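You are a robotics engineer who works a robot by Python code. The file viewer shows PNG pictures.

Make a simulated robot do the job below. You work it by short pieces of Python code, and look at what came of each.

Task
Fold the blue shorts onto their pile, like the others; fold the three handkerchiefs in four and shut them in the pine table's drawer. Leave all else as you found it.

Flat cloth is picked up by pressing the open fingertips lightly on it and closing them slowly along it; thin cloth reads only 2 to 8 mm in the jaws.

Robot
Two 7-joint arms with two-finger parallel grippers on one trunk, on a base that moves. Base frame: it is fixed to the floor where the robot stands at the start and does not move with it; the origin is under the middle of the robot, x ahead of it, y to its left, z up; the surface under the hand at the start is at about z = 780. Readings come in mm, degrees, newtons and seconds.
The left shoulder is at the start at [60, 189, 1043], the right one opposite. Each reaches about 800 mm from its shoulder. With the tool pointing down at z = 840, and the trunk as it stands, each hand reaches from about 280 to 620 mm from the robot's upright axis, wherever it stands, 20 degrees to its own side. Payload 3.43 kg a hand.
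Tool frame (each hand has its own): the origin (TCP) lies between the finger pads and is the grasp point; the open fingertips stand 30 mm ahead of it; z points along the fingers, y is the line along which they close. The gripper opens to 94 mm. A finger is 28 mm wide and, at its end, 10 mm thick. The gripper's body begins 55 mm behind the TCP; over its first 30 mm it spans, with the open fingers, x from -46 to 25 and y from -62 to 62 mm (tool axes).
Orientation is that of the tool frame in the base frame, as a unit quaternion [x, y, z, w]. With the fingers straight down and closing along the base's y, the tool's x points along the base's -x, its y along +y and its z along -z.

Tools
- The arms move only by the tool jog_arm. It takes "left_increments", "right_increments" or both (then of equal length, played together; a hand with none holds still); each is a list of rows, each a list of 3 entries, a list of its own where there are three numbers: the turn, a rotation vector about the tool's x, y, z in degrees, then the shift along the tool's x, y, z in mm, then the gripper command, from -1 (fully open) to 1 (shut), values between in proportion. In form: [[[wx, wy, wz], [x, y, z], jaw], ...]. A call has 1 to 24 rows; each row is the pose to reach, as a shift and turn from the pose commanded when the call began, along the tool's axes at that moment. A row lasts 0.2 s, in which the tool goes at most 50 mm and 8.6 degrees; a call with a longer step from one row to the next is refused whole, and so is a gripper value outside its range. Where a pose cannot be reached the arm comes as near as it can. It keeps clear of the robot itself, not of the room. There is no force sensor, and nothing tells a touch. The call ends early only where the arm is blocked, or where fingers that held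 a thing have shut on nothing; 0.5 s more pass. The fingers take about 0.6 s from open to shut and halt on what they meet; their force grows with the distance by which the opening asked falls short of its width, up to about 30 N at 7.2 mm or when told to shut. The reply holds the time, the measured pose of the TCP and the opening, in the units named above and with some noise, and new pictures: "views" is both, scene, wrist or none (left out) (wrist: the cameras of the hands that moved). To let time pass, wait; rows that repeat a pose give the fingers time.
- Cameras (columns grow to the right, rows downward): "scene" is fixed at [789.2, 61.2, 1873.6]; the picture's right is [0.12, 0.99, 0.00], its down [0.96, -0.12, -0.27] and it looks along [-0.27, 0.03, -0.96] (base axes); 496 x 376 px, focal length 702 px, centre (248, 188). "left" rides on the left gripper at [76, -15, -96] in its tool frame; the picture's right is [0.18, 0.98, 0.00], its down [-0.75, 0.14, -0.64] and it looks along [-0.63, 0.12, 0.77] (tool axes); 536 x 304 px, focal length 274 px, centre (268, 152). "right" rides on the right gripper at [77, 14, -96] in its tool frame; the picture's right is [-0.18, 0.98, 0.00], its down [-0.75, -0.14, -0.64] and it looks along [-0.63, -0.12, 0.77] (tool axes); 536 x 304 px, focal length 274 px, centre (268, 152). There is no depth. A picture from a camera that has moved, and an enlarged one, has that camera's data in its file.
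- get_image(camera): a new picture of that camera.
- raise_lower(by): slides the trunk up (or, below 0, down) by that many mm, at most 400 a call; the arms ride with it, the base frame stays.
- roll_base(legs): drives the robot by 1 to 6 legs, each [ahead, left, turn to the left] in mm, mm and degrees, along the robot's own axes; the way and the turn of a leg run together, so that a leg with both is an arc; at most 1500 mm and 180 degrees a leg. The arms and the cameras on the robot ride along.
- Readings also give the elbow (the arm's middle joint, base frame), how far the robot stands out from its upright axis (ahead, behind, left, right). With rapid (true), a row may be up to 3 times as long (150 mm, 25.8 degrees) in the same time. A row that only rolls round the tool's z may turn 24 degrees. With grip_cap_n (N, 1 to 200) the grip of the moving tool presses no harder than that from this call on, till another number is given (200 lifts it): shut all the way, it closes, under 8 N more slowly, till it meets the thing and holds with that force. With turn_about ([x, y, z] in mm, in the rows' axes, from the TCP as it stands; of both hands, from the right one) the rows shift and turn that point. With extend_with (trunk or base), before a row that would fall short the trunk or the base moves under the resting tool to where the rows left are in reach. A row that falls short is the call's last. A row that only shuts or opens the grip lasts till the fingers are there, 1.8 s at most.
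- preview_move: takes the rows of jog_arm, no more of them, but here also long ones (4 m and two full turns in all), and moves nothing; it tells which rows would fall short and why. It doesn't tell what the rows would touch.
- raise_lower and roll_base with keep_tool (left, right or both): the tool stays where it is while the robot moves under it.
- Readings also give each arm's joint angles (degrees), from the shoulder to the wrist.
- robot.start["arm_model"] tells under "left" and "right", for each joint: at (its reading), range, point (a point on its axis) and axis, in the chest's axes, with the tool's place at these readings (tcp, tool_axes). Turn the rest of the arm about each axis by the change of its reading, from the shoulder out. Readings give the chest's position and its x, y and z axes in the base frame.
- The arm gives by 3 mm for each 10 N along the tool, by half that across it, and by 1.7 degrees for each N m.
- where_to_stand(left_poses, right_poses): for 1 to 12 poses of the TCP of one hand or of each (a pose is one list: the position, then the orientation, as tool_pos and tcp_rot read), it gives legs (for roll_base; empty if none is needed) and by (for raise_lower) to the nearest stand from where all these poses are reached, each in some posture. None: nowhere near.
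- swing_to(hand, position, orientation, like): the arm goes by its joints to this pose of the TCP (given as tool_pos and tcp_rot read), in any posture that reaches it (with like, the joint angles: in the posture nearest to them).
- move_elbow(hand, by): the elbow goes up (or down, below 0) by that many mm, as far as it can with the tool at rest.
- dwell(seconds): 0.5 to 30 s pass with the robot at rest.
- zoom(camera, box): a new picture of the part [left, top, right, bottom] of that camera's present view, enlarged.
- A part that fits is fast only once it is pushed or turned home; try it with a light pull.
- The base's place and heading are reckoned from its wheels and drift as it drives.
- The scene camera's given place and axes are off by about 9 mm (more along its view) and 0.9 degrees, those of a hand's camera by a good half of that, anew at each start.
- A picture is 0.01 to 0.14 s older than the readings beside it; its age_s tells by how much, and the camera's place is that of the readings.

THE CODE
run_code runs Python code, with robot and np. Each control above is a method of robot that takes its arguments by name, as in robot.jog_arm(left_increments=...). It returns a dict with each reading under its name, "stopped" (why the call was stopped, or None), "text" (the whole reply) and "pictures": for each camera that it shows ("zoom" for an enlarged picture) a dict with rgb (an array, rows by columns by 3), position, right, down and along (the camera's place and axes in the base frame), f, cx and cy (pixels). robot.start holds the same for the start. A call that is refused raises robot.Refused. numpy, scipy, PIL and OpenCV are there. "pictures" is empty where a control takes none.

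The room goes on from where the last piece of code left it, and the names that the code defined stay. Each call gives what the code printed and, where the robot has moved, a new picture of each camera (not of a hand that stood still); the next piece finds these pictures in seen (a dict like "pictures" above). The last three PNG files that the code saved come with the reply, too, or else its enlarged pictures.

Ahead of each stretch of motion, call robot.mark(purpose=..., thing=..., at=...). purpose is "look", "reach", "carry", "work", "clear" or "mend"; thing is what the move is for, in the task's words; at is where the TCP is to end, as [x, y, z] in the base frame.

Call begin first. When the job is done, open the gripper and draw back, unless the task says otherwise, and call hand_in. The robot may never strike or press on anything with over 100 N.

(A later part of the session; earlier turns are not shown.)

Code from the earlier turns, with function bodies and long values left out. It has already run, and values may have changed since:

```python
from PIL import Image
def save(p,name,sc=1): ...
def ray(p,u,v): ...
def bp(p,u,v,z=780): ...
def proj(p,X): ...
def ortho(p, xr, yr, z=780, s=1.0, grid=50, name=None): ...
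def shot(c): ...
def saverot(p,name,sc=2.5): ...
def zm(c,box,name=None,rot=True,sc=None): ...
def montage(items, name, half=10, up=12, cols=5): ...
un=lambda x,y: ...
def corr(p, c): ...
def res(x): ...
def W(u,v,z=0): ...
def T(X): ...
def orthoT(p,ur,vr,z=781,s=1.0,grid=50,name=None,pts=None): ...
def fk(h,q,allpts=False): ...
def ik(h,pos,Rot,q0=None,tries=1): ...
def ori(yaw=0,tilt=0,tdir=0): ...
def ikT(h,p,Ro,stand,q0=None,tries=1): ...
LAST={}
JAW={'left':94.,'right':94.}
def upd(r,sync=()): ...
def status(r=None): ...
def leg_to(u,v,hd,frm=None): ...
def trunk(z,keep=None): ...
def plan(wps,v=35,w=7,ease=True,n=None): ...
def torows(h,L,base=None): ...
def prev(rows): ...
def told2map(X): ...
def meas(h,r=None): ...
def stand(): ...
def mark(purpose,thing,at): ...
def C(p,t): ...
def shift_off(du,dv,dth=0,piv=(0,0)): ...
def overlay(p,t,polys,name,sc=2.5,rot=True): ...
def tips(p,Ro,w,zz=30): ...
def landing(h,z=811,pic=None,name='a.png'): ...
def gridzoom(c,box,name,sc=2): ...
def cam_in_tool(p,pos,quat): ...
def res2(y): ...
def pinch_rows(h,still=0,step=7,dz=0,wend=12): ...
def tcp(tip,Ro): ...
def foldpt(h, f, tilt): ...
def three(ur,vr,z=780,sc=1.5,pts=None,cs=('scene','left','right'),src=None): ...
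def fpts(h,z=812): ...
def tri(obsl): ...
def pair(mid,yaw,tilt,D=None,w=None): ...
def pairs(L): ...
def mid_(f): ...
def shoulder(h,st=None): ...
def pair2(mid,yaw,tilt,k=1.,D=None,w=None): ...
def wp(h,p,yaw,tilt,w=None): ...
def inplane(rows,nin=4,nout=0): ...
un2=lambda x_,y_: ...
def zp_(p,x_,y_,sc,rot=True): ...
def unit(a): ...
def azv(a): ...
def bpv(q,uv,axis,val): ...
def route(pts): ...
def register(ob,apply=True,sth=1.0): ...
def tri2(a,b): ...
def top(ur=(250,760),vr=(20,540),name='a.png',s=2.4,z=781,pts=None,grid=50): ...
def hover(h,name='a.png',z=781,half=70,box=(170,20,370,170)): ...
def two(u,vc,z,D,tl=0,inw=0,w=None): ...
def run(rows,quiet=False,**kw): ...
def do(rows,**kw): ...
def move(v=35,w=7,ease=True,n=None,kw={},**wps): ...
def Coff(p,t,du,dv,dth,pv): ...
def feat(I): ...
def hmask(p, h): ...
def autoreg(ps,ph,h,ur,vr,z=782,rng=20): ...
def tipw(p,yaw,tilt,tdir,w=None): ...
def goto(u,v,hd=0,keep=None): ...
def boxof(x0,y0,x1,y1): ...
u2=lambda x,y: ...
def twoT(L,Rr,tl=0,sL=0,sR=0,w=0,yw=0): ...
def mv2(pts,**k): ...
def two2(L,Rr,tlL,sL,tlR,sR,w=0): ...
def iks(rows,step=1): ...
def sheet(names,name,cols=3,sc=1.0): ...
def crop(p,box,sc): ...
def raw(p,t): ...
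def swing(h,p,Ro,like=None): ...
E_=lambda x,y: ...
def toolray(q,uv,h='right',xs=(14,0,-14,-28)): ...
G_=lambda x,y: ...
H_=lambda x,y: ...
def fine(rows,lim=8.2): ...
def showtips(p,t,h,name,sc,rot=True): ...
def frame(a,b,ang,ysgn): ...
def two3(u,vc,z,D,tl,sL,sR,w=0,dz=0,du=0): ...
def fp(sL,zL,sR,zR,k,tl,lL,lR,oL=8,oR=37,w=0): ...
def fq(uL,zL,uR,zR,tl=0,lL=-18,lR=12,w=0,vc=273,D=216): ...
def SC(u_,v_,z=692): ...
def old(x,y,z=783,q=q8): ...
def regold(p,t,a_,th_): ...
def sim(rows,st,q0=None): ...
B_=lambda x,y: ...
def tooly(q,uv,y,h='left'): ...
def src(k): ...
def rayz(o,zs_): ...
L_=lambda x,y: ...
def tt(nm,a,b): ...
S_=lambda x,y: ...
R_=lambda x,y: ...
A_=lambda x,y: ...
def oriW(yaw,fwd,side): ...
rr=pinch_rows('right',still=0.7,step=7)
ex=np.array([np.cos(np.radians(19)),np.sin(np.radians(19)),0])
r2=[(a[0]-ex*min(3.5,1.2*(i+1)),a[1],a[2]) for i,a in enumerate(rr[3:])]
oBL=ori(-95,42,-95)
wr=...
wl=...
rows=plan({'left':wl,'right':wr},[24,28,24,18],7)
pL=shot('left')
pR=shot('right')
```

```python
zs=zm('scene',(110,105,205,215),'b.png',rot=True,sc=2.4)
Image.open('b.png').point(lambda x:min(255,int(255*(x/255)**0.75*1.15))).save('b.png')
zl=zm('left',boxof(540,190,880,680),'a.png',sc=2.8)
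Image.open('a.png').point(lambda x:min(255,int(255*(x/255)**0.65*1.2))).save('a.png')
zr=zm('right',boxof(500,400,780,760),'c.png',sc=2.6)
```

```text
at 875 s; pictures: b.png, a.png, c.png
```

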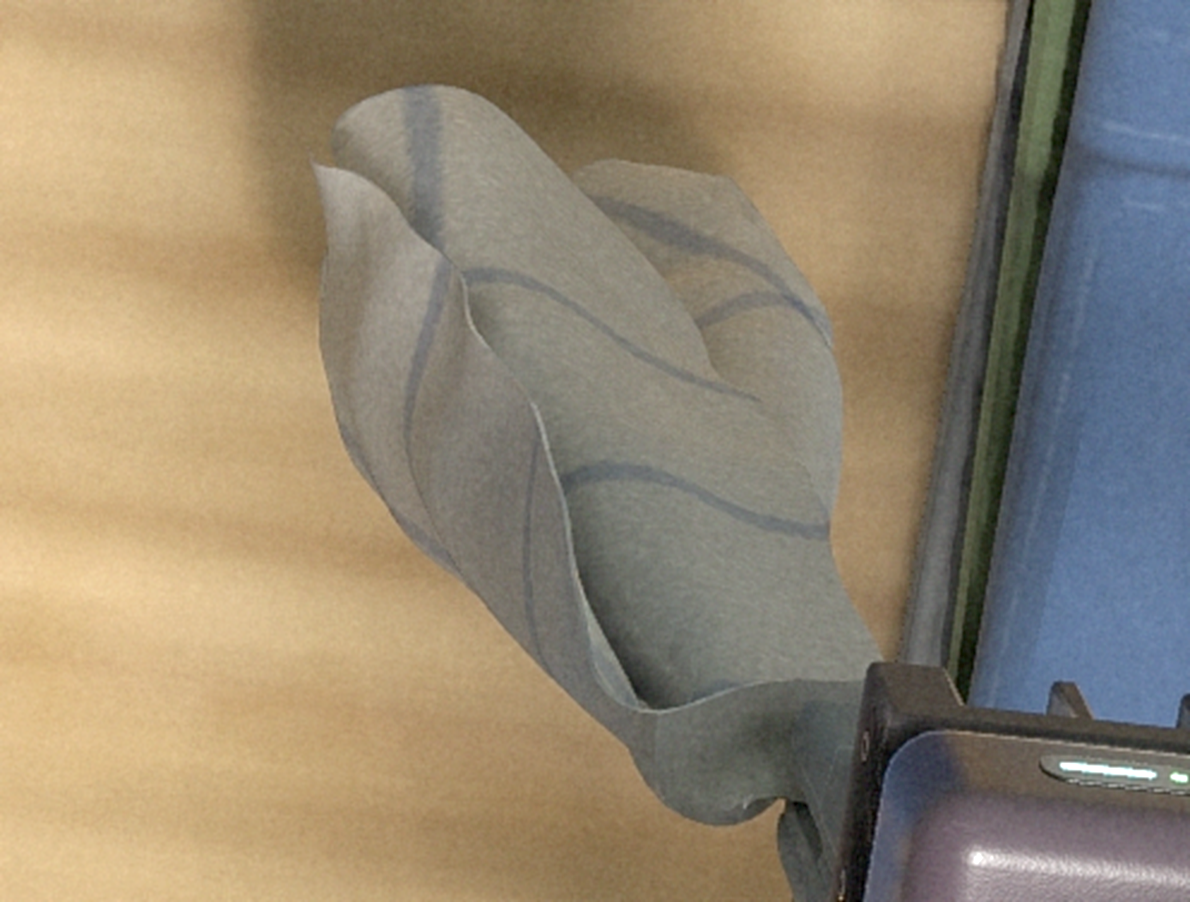

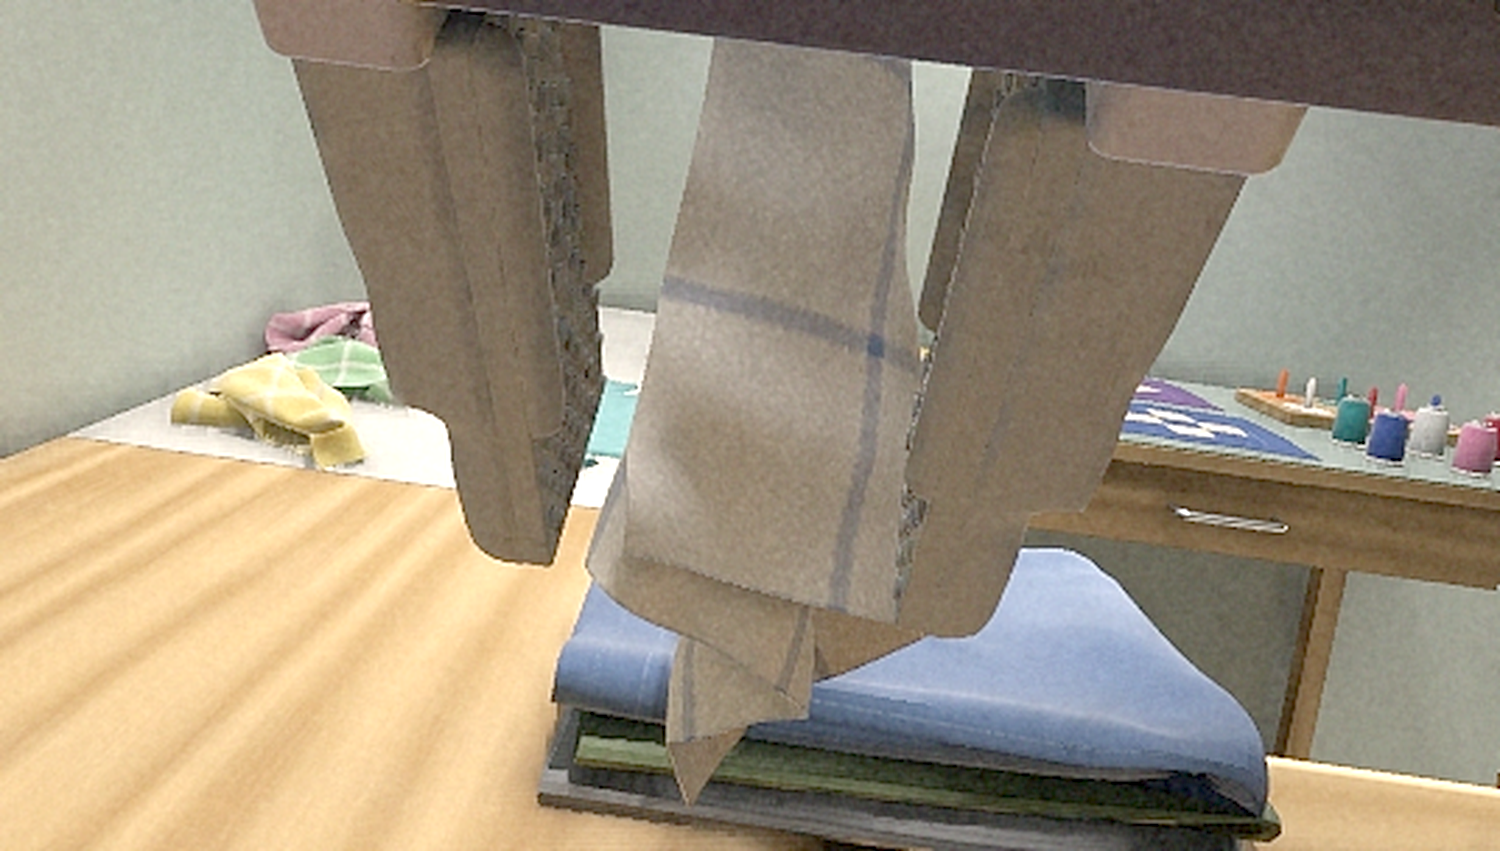

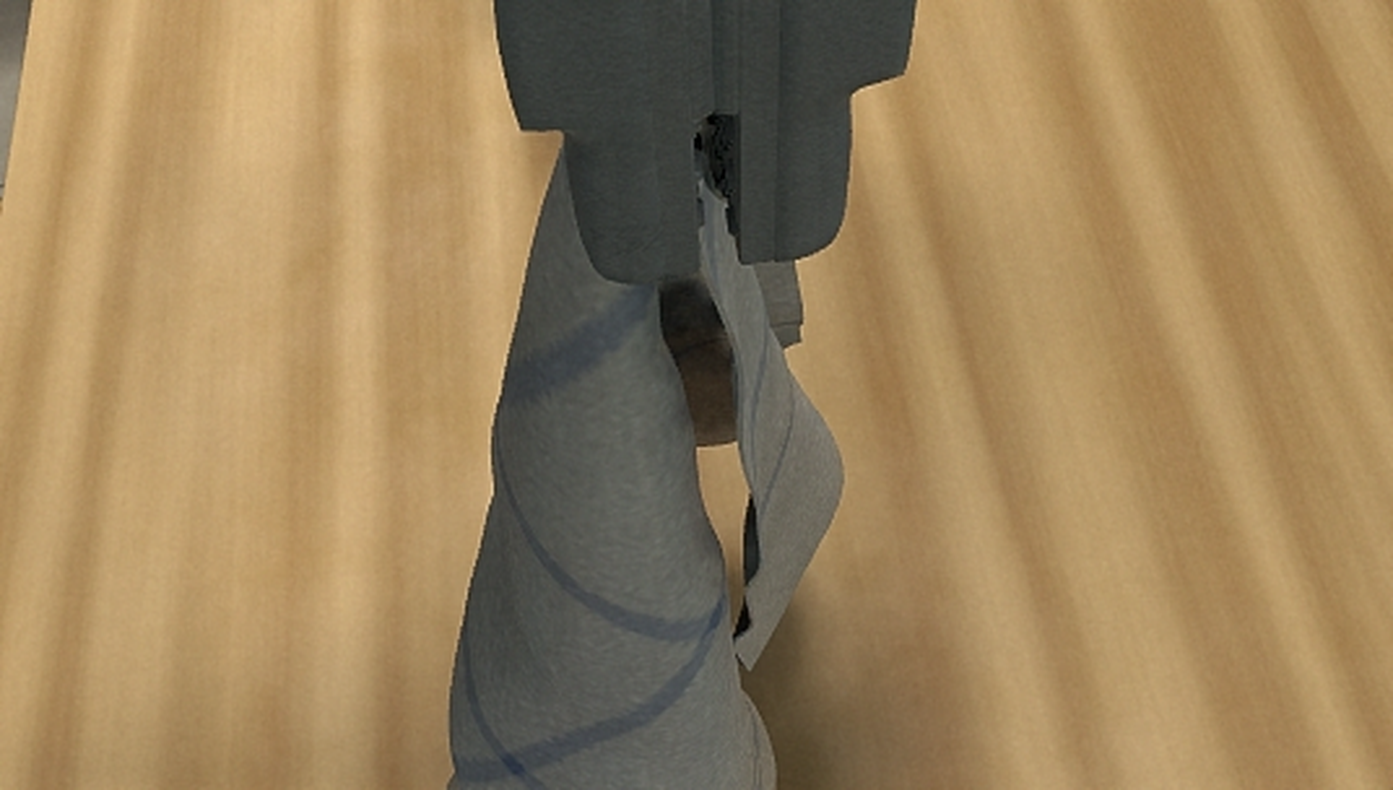

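```python
qs=C(zs,'scene');ql=C(zl,'left');S_=lambda x,y:(qs,zp_(zs,x,y,2.4));L_=lambda x,y:(ql,zp_(zl,x,y,2.8))
def t3(nm,a,b):
    X,r=tri([a,b]);print(nm,X,r);return X
KB=t3('KB',S_(312,160),L_(625,553))
HL=t3('hem line',S_(447,262),L_(665,288))
CX=t3('cross',S_(425,510),L_(875,346))
SL=t3('side line',S_(345,445),L_(838,607))
t3('hem up',S_(530,405),L_(712,42))
t3('lobe tip',S_(415,85),L_(590,565))
t3('bottom',S_(610,160),L_(690,803))
print(np.linalg.norm(KB-HL),np.linalg.norm(KB-SL),np.linalg.norm(CX-HL),np.linalg.norm(CX-SL))
for nm,a in[('lobe line',(430,250)),('lobe l2',(600,470)),('hem128',(537,440)),('hem58',(650,712))]:print(nm,rayz(S_(*a),(1100,1060,1020,980,940,900)))
print(meas('right')[0]+30*meas('right')[1][:,2])
```

```text
KB [518.9 137.4 935.7] [array([0. , 0.4]), array([-0.2,  0. ])]
hem line [519.1 119.8 996.1] [array([ 0. , -1.2]), array([ 0.7, -0.1])]
cross [470.8 116.7 987.6] [array([  2.1, -10.4]), array([ 6.2, -0.9])]
side line [466.5 123.8 925.6] [array([-0.2,  1.3]), array([-0.8,  0.1])]
hem up [ 515.2  112.  1055.7] [array([-0.1,  0.9]), array([-0.5,  0.1])]
lobe tip [529.8 120.3 925.4] [array([-0.2, -3.8]), array([ 2.2, -0.3])]
bottom [497.9  71.8 840.8] [array([ 0. , -7.6]), array([ 4.1, -0.6])]
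62.85505966787092 55.07609064545808 49.150641165834564 62.568259644648975
lobe line [[549, 136, 1100], [538, 131, 1060], [528, 126, 1020], [517, 121, 980], [506, 116, 940], [496, 111, 900]]
lobe l2 [[519, 107, 1100], [507, 101, 1060], [495, 94, 1020], [483, 88, 980], [471, 81, 940], [459, 75, 900]]
hem128 [[523, 117, 1100], [511, 111, 1060], [499, 105, 1020], [487, 99, 980], [475, 93, 940], [463, 87, 900]]
hem58 [[484, 95, 1100], [470, 88, 1060], [456, 80, 1020], [442, 73, 980], [428, 66, 940], [414, 59, 900]]
[ 498.8   62.4 1147.9]
at 875 s; pictures: none, as the robot has not moved
```

```python
st=stand()
for t_ in[(480,110,945),(490,130,945),(470,90,945)]:
    o=ori(-92,48,-92);print(t_,[np.round(x_,0) for x_ in ikT('left',tcp(t_,o)-70*o[:,2],o,st,q0=LAST['left_joint angles'])],[np.round(x_,0) for x_ in ikT('left',tcp(t_,o),o,st,q0=LAST['left_joint angles'])])
wr=[tipw((515,62,1140),155,24,5,0)]
rows=plan({'right':wr},20,6);iks(rows,3)
mark('reach','white handkerchief, second corner',(490,130,965));do(rows)
robot.dwell(seconds=2.5)
zs=zm('scene',(80,120,200,250),'b.png',rot=True,sc=2.4)
Image.open('b.png').point(lambda x:min(255,int(255*(x/255)**0.75*1.15))).save('b.png')
zl=zm('left',boxof(500,190,900,680),'a.png',sc=2.8)
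Image.open('a.png').point(lambda x:min(255,int(255*(x/255)**0.65*1.2))).save('a.png')
```

```text
(480, 110, 945) [array([   5.,   45.,   32.,   86.,   70.,   52., -159.]), np.float64(0.0)] [array([  -3.,   52.,   34.,   80.,   79.,   49., -162.]), np.float64(0.0)]
(490, 130, 945) [array([   7.,   47.,   30.,   84.,   66.,   53., -157.]), np.float64(0.0)] [array([  -0.,   54.,   32.,   79.,   75.,   50., -160.]), np.float64(0.0)]
(470, 90, 945) [array([   2.,   44.,   34.,   88.,   74.,   51., -161.]), np.float64(0.0)] [array([  -6.,   51.,   36.,   81.,   83.,   48., -164.]), np.float64(0.0)]
right [-19.  23.  16.  92.  -1.  48. -73.] 0.0
right [-21.  19.  18.  96.  -7.  41. -83.] 0.0
right [-22.  16.  21. 100. -14.  32. -93.] 0.0
right [ -22.   13.   23.  105.  -21.   22. -102.] 0.0
right [ -22.   11.   25.  108.  -27.   15. -109.] 0.0
13 rows: every row is in reach
t 877.5 stand [  43.7  116.2    0.2 1284.8]
left [ 499.8  280.7 1005.9] err [-0.2  0.7  0.9] rot err 0.3 w 39.2 q [  14.9   49.3   26.    82.    51.9   53.3 -153.2]
right [ 501.2   60.1 1167.5] err [-1.7 -0.8  0.1] rot err 0.1 w 2.2 q [ -21.4    9.4   25.1  109.2  -27.7   14.8 -107.9]
at 880 s; pictures: scene, right, b.png, a.png
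```

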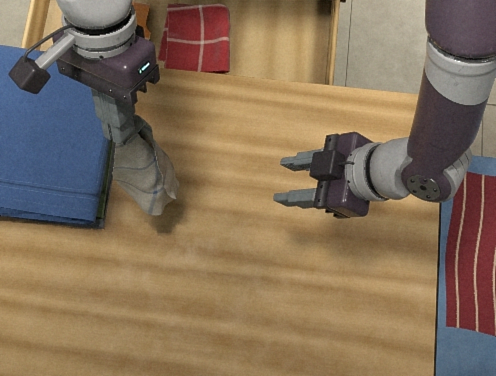

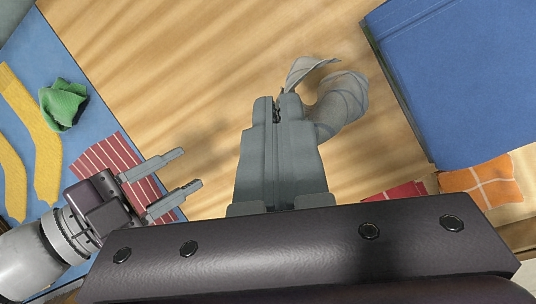

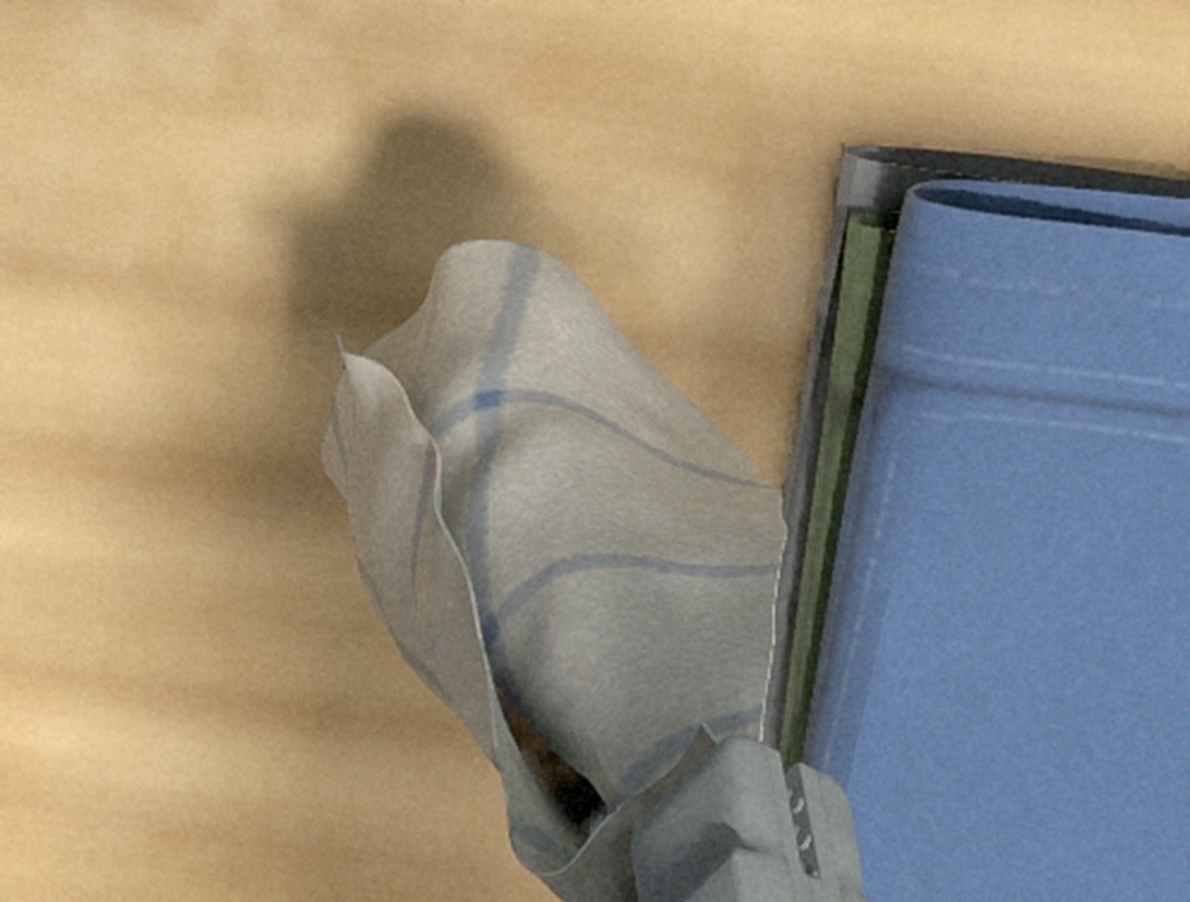

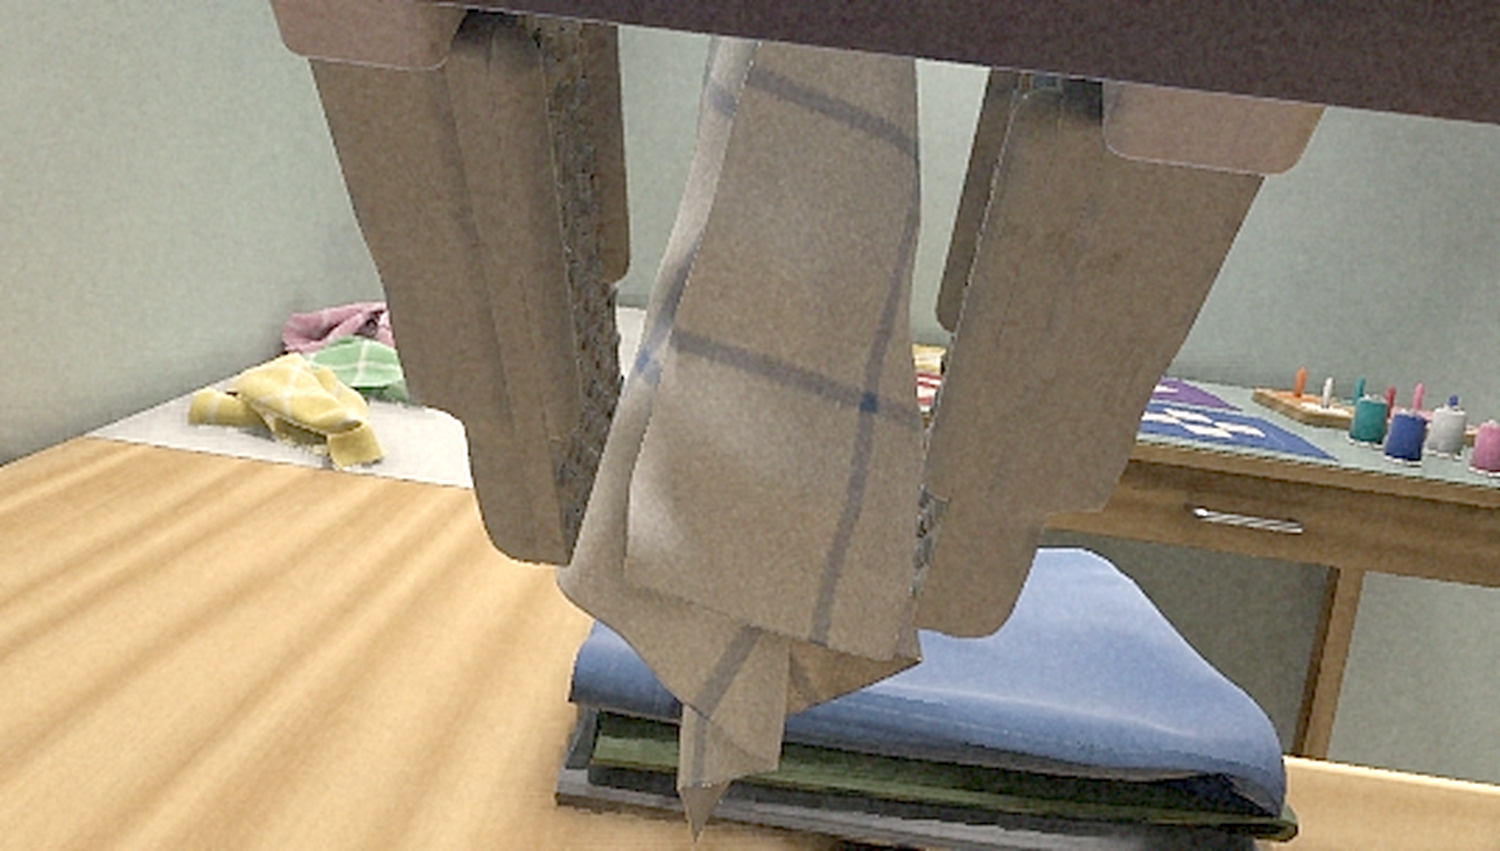

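```python
wr=[tipw((535,95,1142),175,5,10,0)]
rows=plan({'right':wr},14,4.5);iks(rows,3)
mark('reach','white handkerchief, second corner',(490,140,965));do(rows)
robot.dwell(seconds=3.0)
zs=zm('scene',(100,120,220,250),'b.png',rot=True,sc=2.4)
Image.open('b.png').point(lambda x:min(255,int(255*(x/255)**0.75*1.15))).save('b.png')
zl=zm('left',boxof(500,190,900,680),'a.png',sc=2.8)
Image.open('a.png').point(lambda x:min(255,int(255*(x/255)**0.65*1.2))).save('a.png')
```

```text
right [ -22.   13.   22.  107.  -22.   17. -115.] 0.0
right [ -21.   21.   16.   99.   -6.   30. -140.] 0.0
right [ -22.   29.   12.   89.   -2.   44. -151.] 0.0
right [ -22.   30.   11.   88.   -1.   46. -152.] 0.0
8 rows: every row is in reach
t 882.1 stand [  43.7  116.2    0.2 1284.8]
left [ 500.   281.  1005.7] err [0.  1.  0.7] rot err 0.3 w 39.2 q [  14.9   49.2   26.1   82.1   51.9   53.3 -153.3]
right [ 530.4   94.  1171.6] err [-2.1 -0.5 -0.3] rot err 0.4 w 2.2 q [ -21.4   29.1   10.    91.2   -1.7   44.6 -152. ]
at 885 s; pictures: scene, right, b.png, a.png
```

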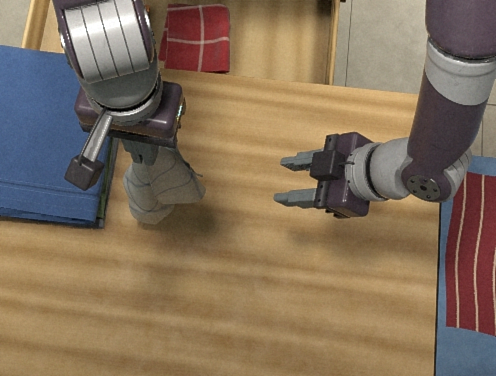

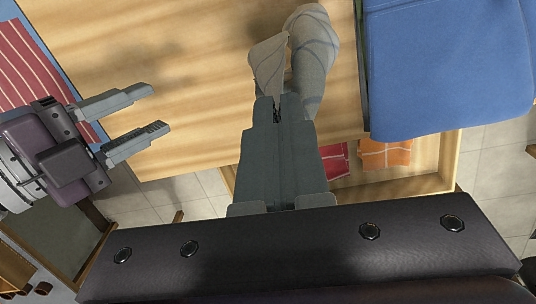

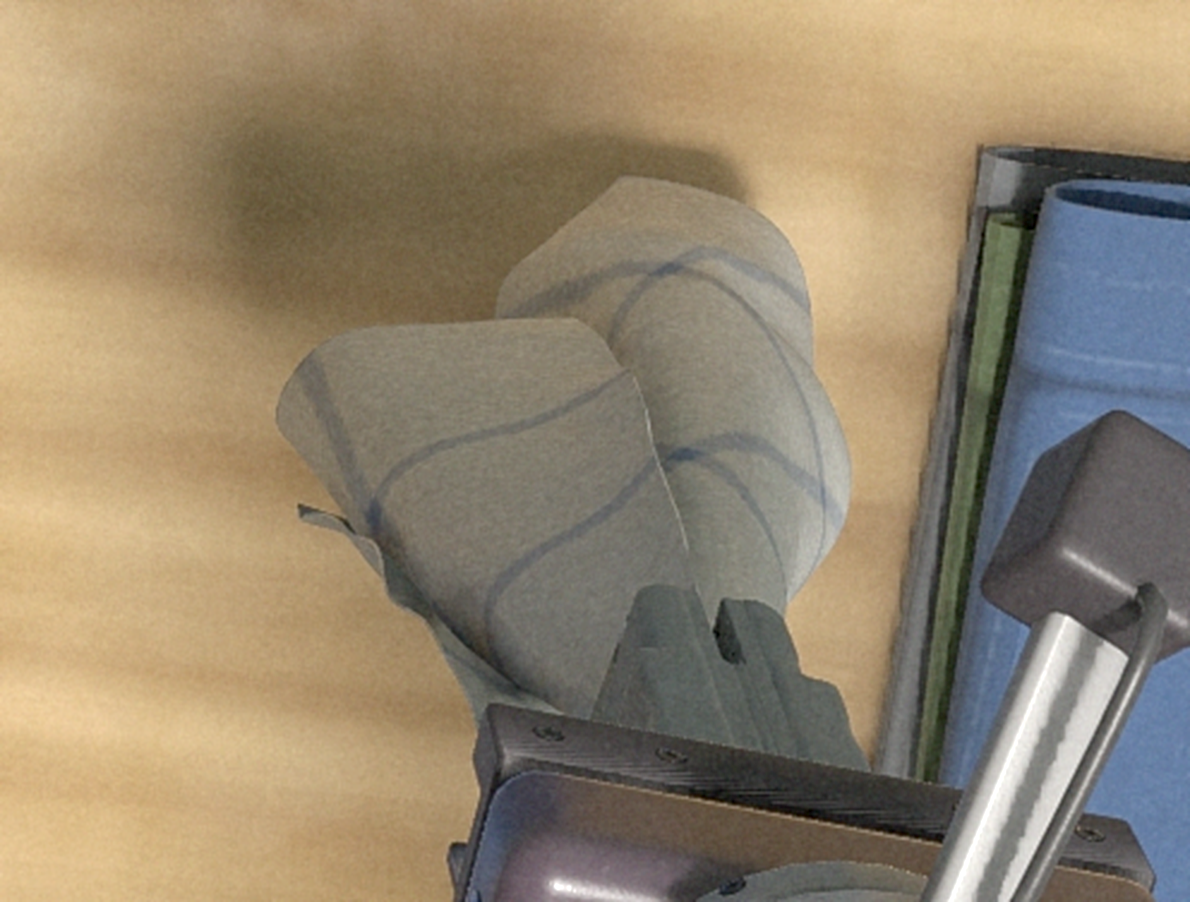

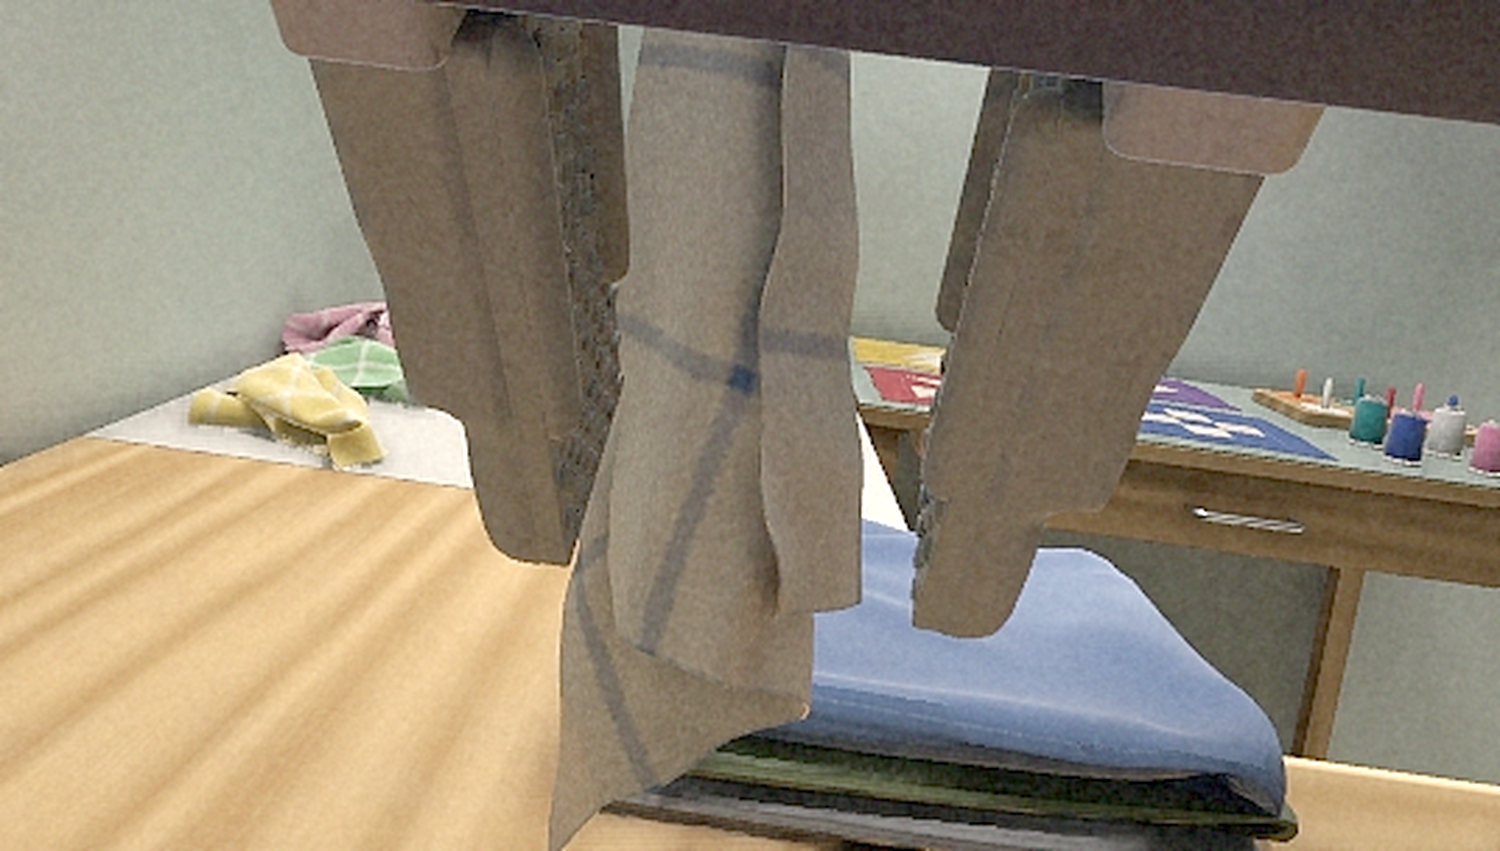

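```python
qs=C(zs,'scene');ql=C(zl,'left');S_=lambda x,y:(qs,zp_(zs,x,y,2.4));L_=lambda x,y:(ql,zp_(zl,x,y,2.8))
KB=t3('KB',S_(299,505),L_(778,613))
t3('KB b',S_(299,518),L_(778,613))
HL=t3('hem line',S_(378,548),L_(760,338))
t3('hem 30',S_(345,520),L_(762,480))
t3('lobe cross',S_(375,518),L_(741,381))
t3('lobe line end',S_(312,358),L_(648,652))
t3('lobe tip',S_(277,412),L_(720,685))
t3('hem 128',S_(430,615),L_(785,65))
pR=shot('right');saverot(pR,'c.png',2.5)
zr=zm('right',(235,0,350,110),'a.png',sc=2.6)
Image.open('a.png').point(lambda x:min(255,int(255*(x/255)**0.8*1.15))).save('a.png')
zs2=zm('scene',(170,150,215,205),'b.png',rot=True,sc=2.4)
Image.open('b.png').point(lambda x:min(255,int(255*(x/255)**0.75*1.15))).save('b.png')
```

```text
KB [487.9 148.1 929.6] [array([ 0.2, -2.2]), array([ 1.7, -0.2])]
KB b [486.6 147.9 929.9] [array([-0. ,  0.5]), array([-0.4,  0.1])]
hem line [498.9 137.4 989. ] [array([-0. ,  0.1]), array([-0.1,  0. ])]
hem 30 [494.5 141.2 957.5] [array([ 0. , -0.6]), array([ 0.5, -0.1])]
lobe cross [501.9 137.7 978.7] [array([-0.,  0.]), array([-0.,  0.])]
lobe line end [515.5 148.2 916.3] [array([-0.1, -2.4]), array([ 1.9, -0.3])]
lobe tip [500.5 153.4 912.9] [array([ 0.1, -6.2]), array([ 4.9, -0.7])]
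hem 128 [ 503.2  132.9 1049.3] [array([ 0.5, -3.7]), array([ 2.6, -0.4])]
at 885 s; pictures: c.png, a.png, b.png
```

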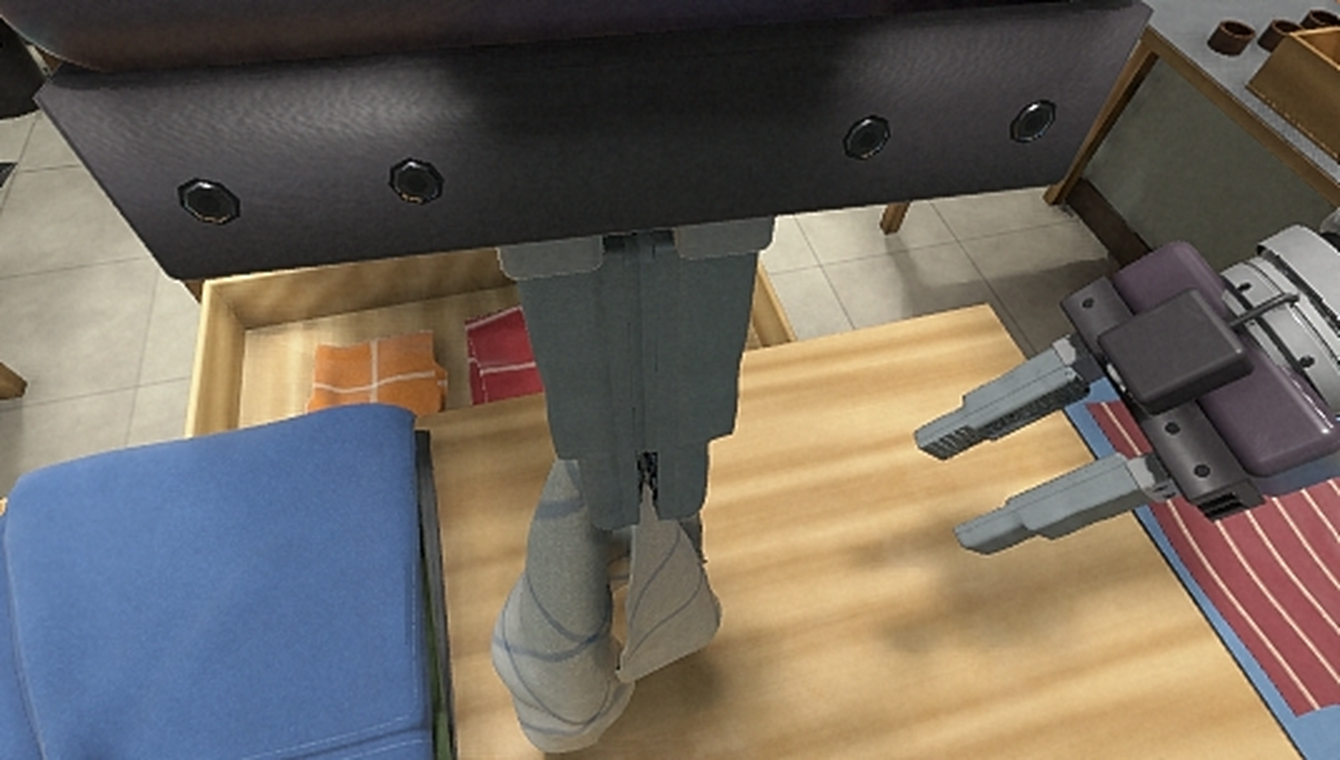

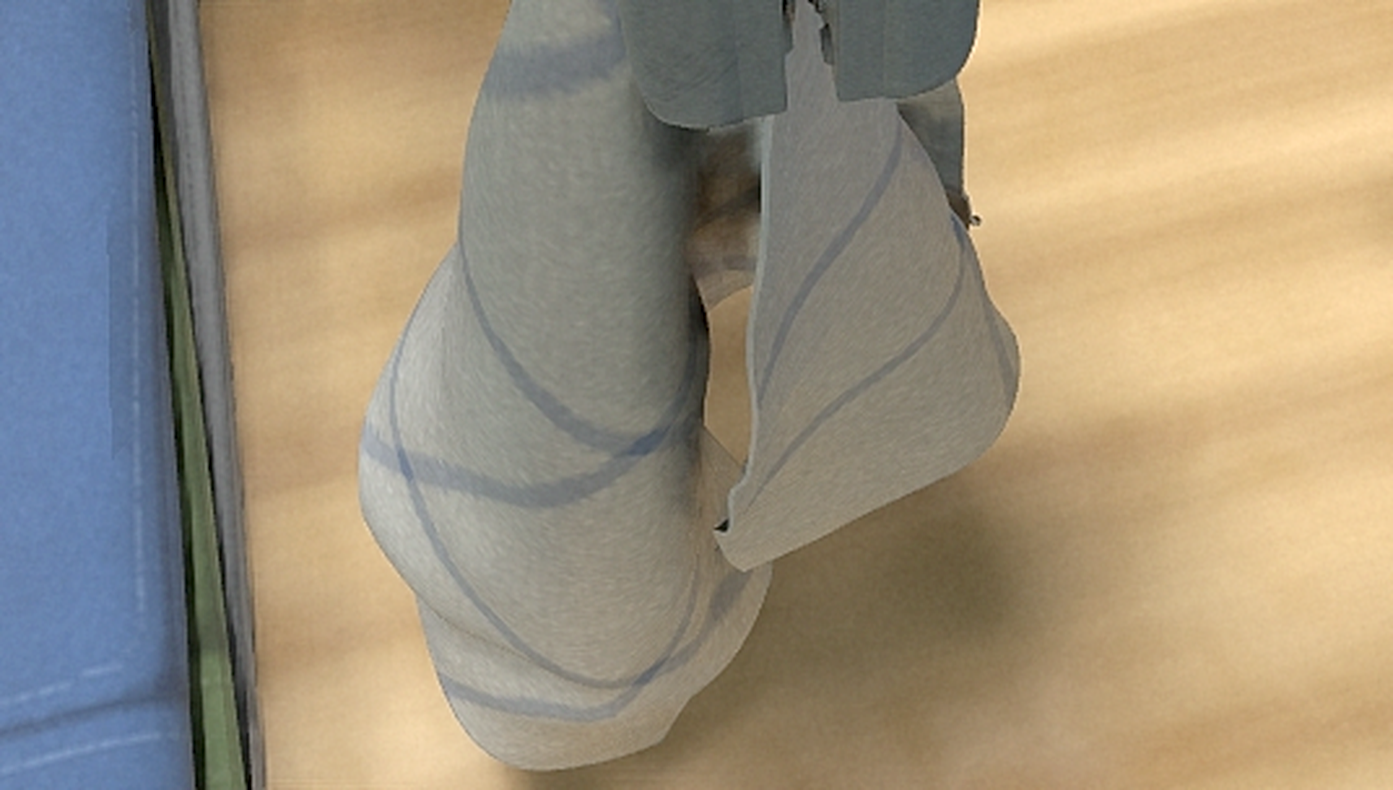

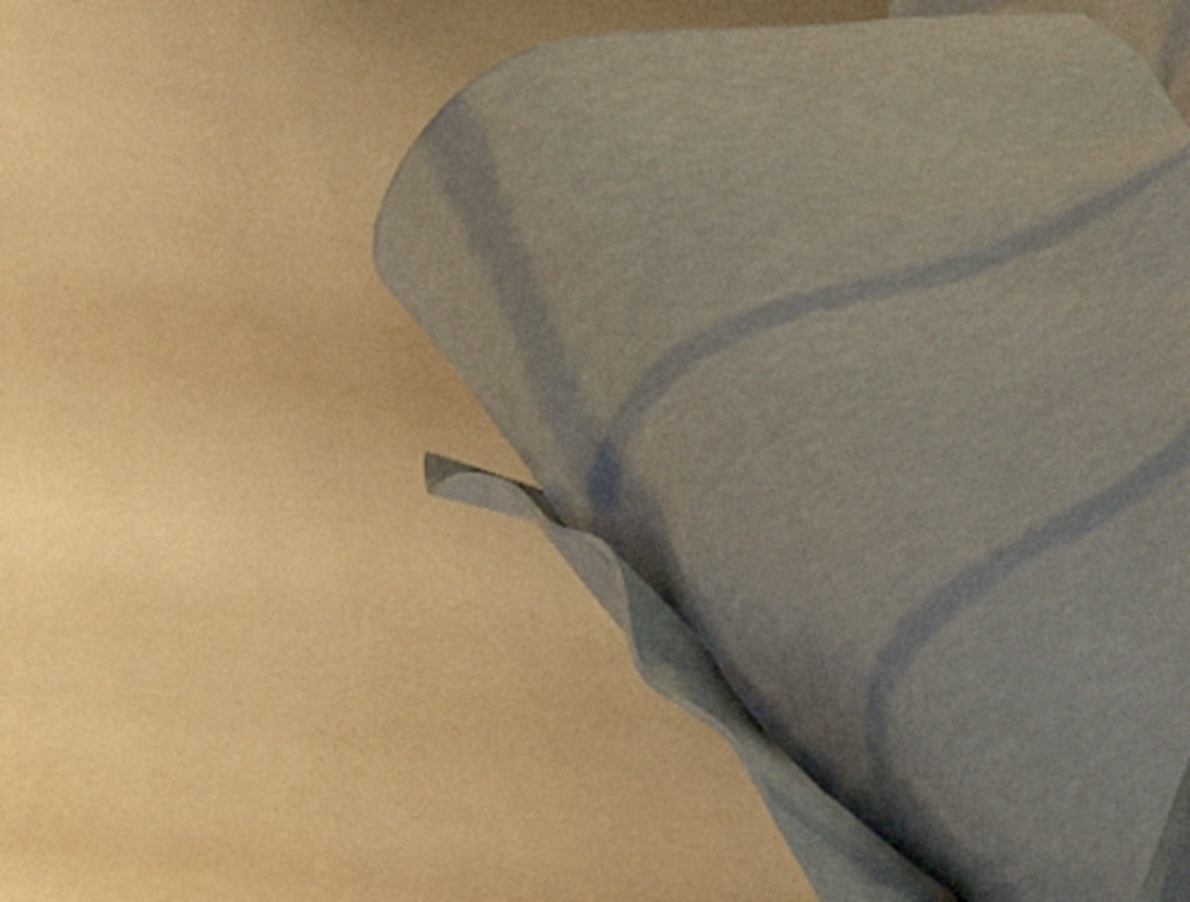

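```python
oBL=ori(-98,48,-98)
wr=[tipw((542,158,1142),200,5,35,0)]
tgt=np.array([478,180,932.])
wl=[(tcp(tgt,oBL)-62*oBL[:,2],oBL,30)]
rows=plan({'right':wr,'left':wl},11,4);iks(rows,4);iks({'left':[(tcp(tgt,oBL),oBL,30)]})
mark('reach','white handkerchief, second corner',tcp(tgt,oBL));do(rows)
robot.dwell(seconds=3.0)
zs=zm('scene',(190,130,300,230),'b.png',rot=True,sc=2.4)
Image.open('b.png').point(lambda x:min(255,int(255*(x/255)**0.75*1.15))).save('b.png');showtips(zs,'scene',['left'],'b.png',2.4)
zl=zm('left',boxof(500,240,900,720),'a.png',sc=2.8)
Image.open('a.png').point(lambda x:min(255,int(255*(x/255)**0.65*1.2))).save('a.png')
zr=zm('right',(235,0,350,110),'c.png',sc=2.6)
```

```text
right [ -22.   31.    9.   89.   -1.   46. -154.] 0.0
right [ -26.   35.    8.   84.    0.   49. -166.] 0.0
right [ -28.   26.   33.   62.    0.   55. -172.] 1.9
left [  15.   51.   26.   81.   51.   54. -153.] 0.0
left [  14.   59.   12.   90.   55.   55. -158.] 0.0
left [  13.   73.  -12.  104.   58.   55. -162.] 1.1
left [   7.   58.   30.   76.   63.   54. -161.] 0.0
8 rows: every row is in reach
t 887.4 stand [  43.7  116.2    0.2 1288.2]
left [487.1 248.3 993.8] err [-0.4  0.6  0.2] rot err 0.4 w 30.0 q [  12.5   57.5   17.7   87.5   57.5   55.5 -160.8]
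right [ 537.9  157.1 1172.3] err [-1.9  0.6  0.4] rot err 0.9 w 2.2 q [ -27.5   34.1   10.8   81.     0.    48.5 -171.9]
at 891 s; pictures: scene, right, left, b.png, a.png, c.png
```

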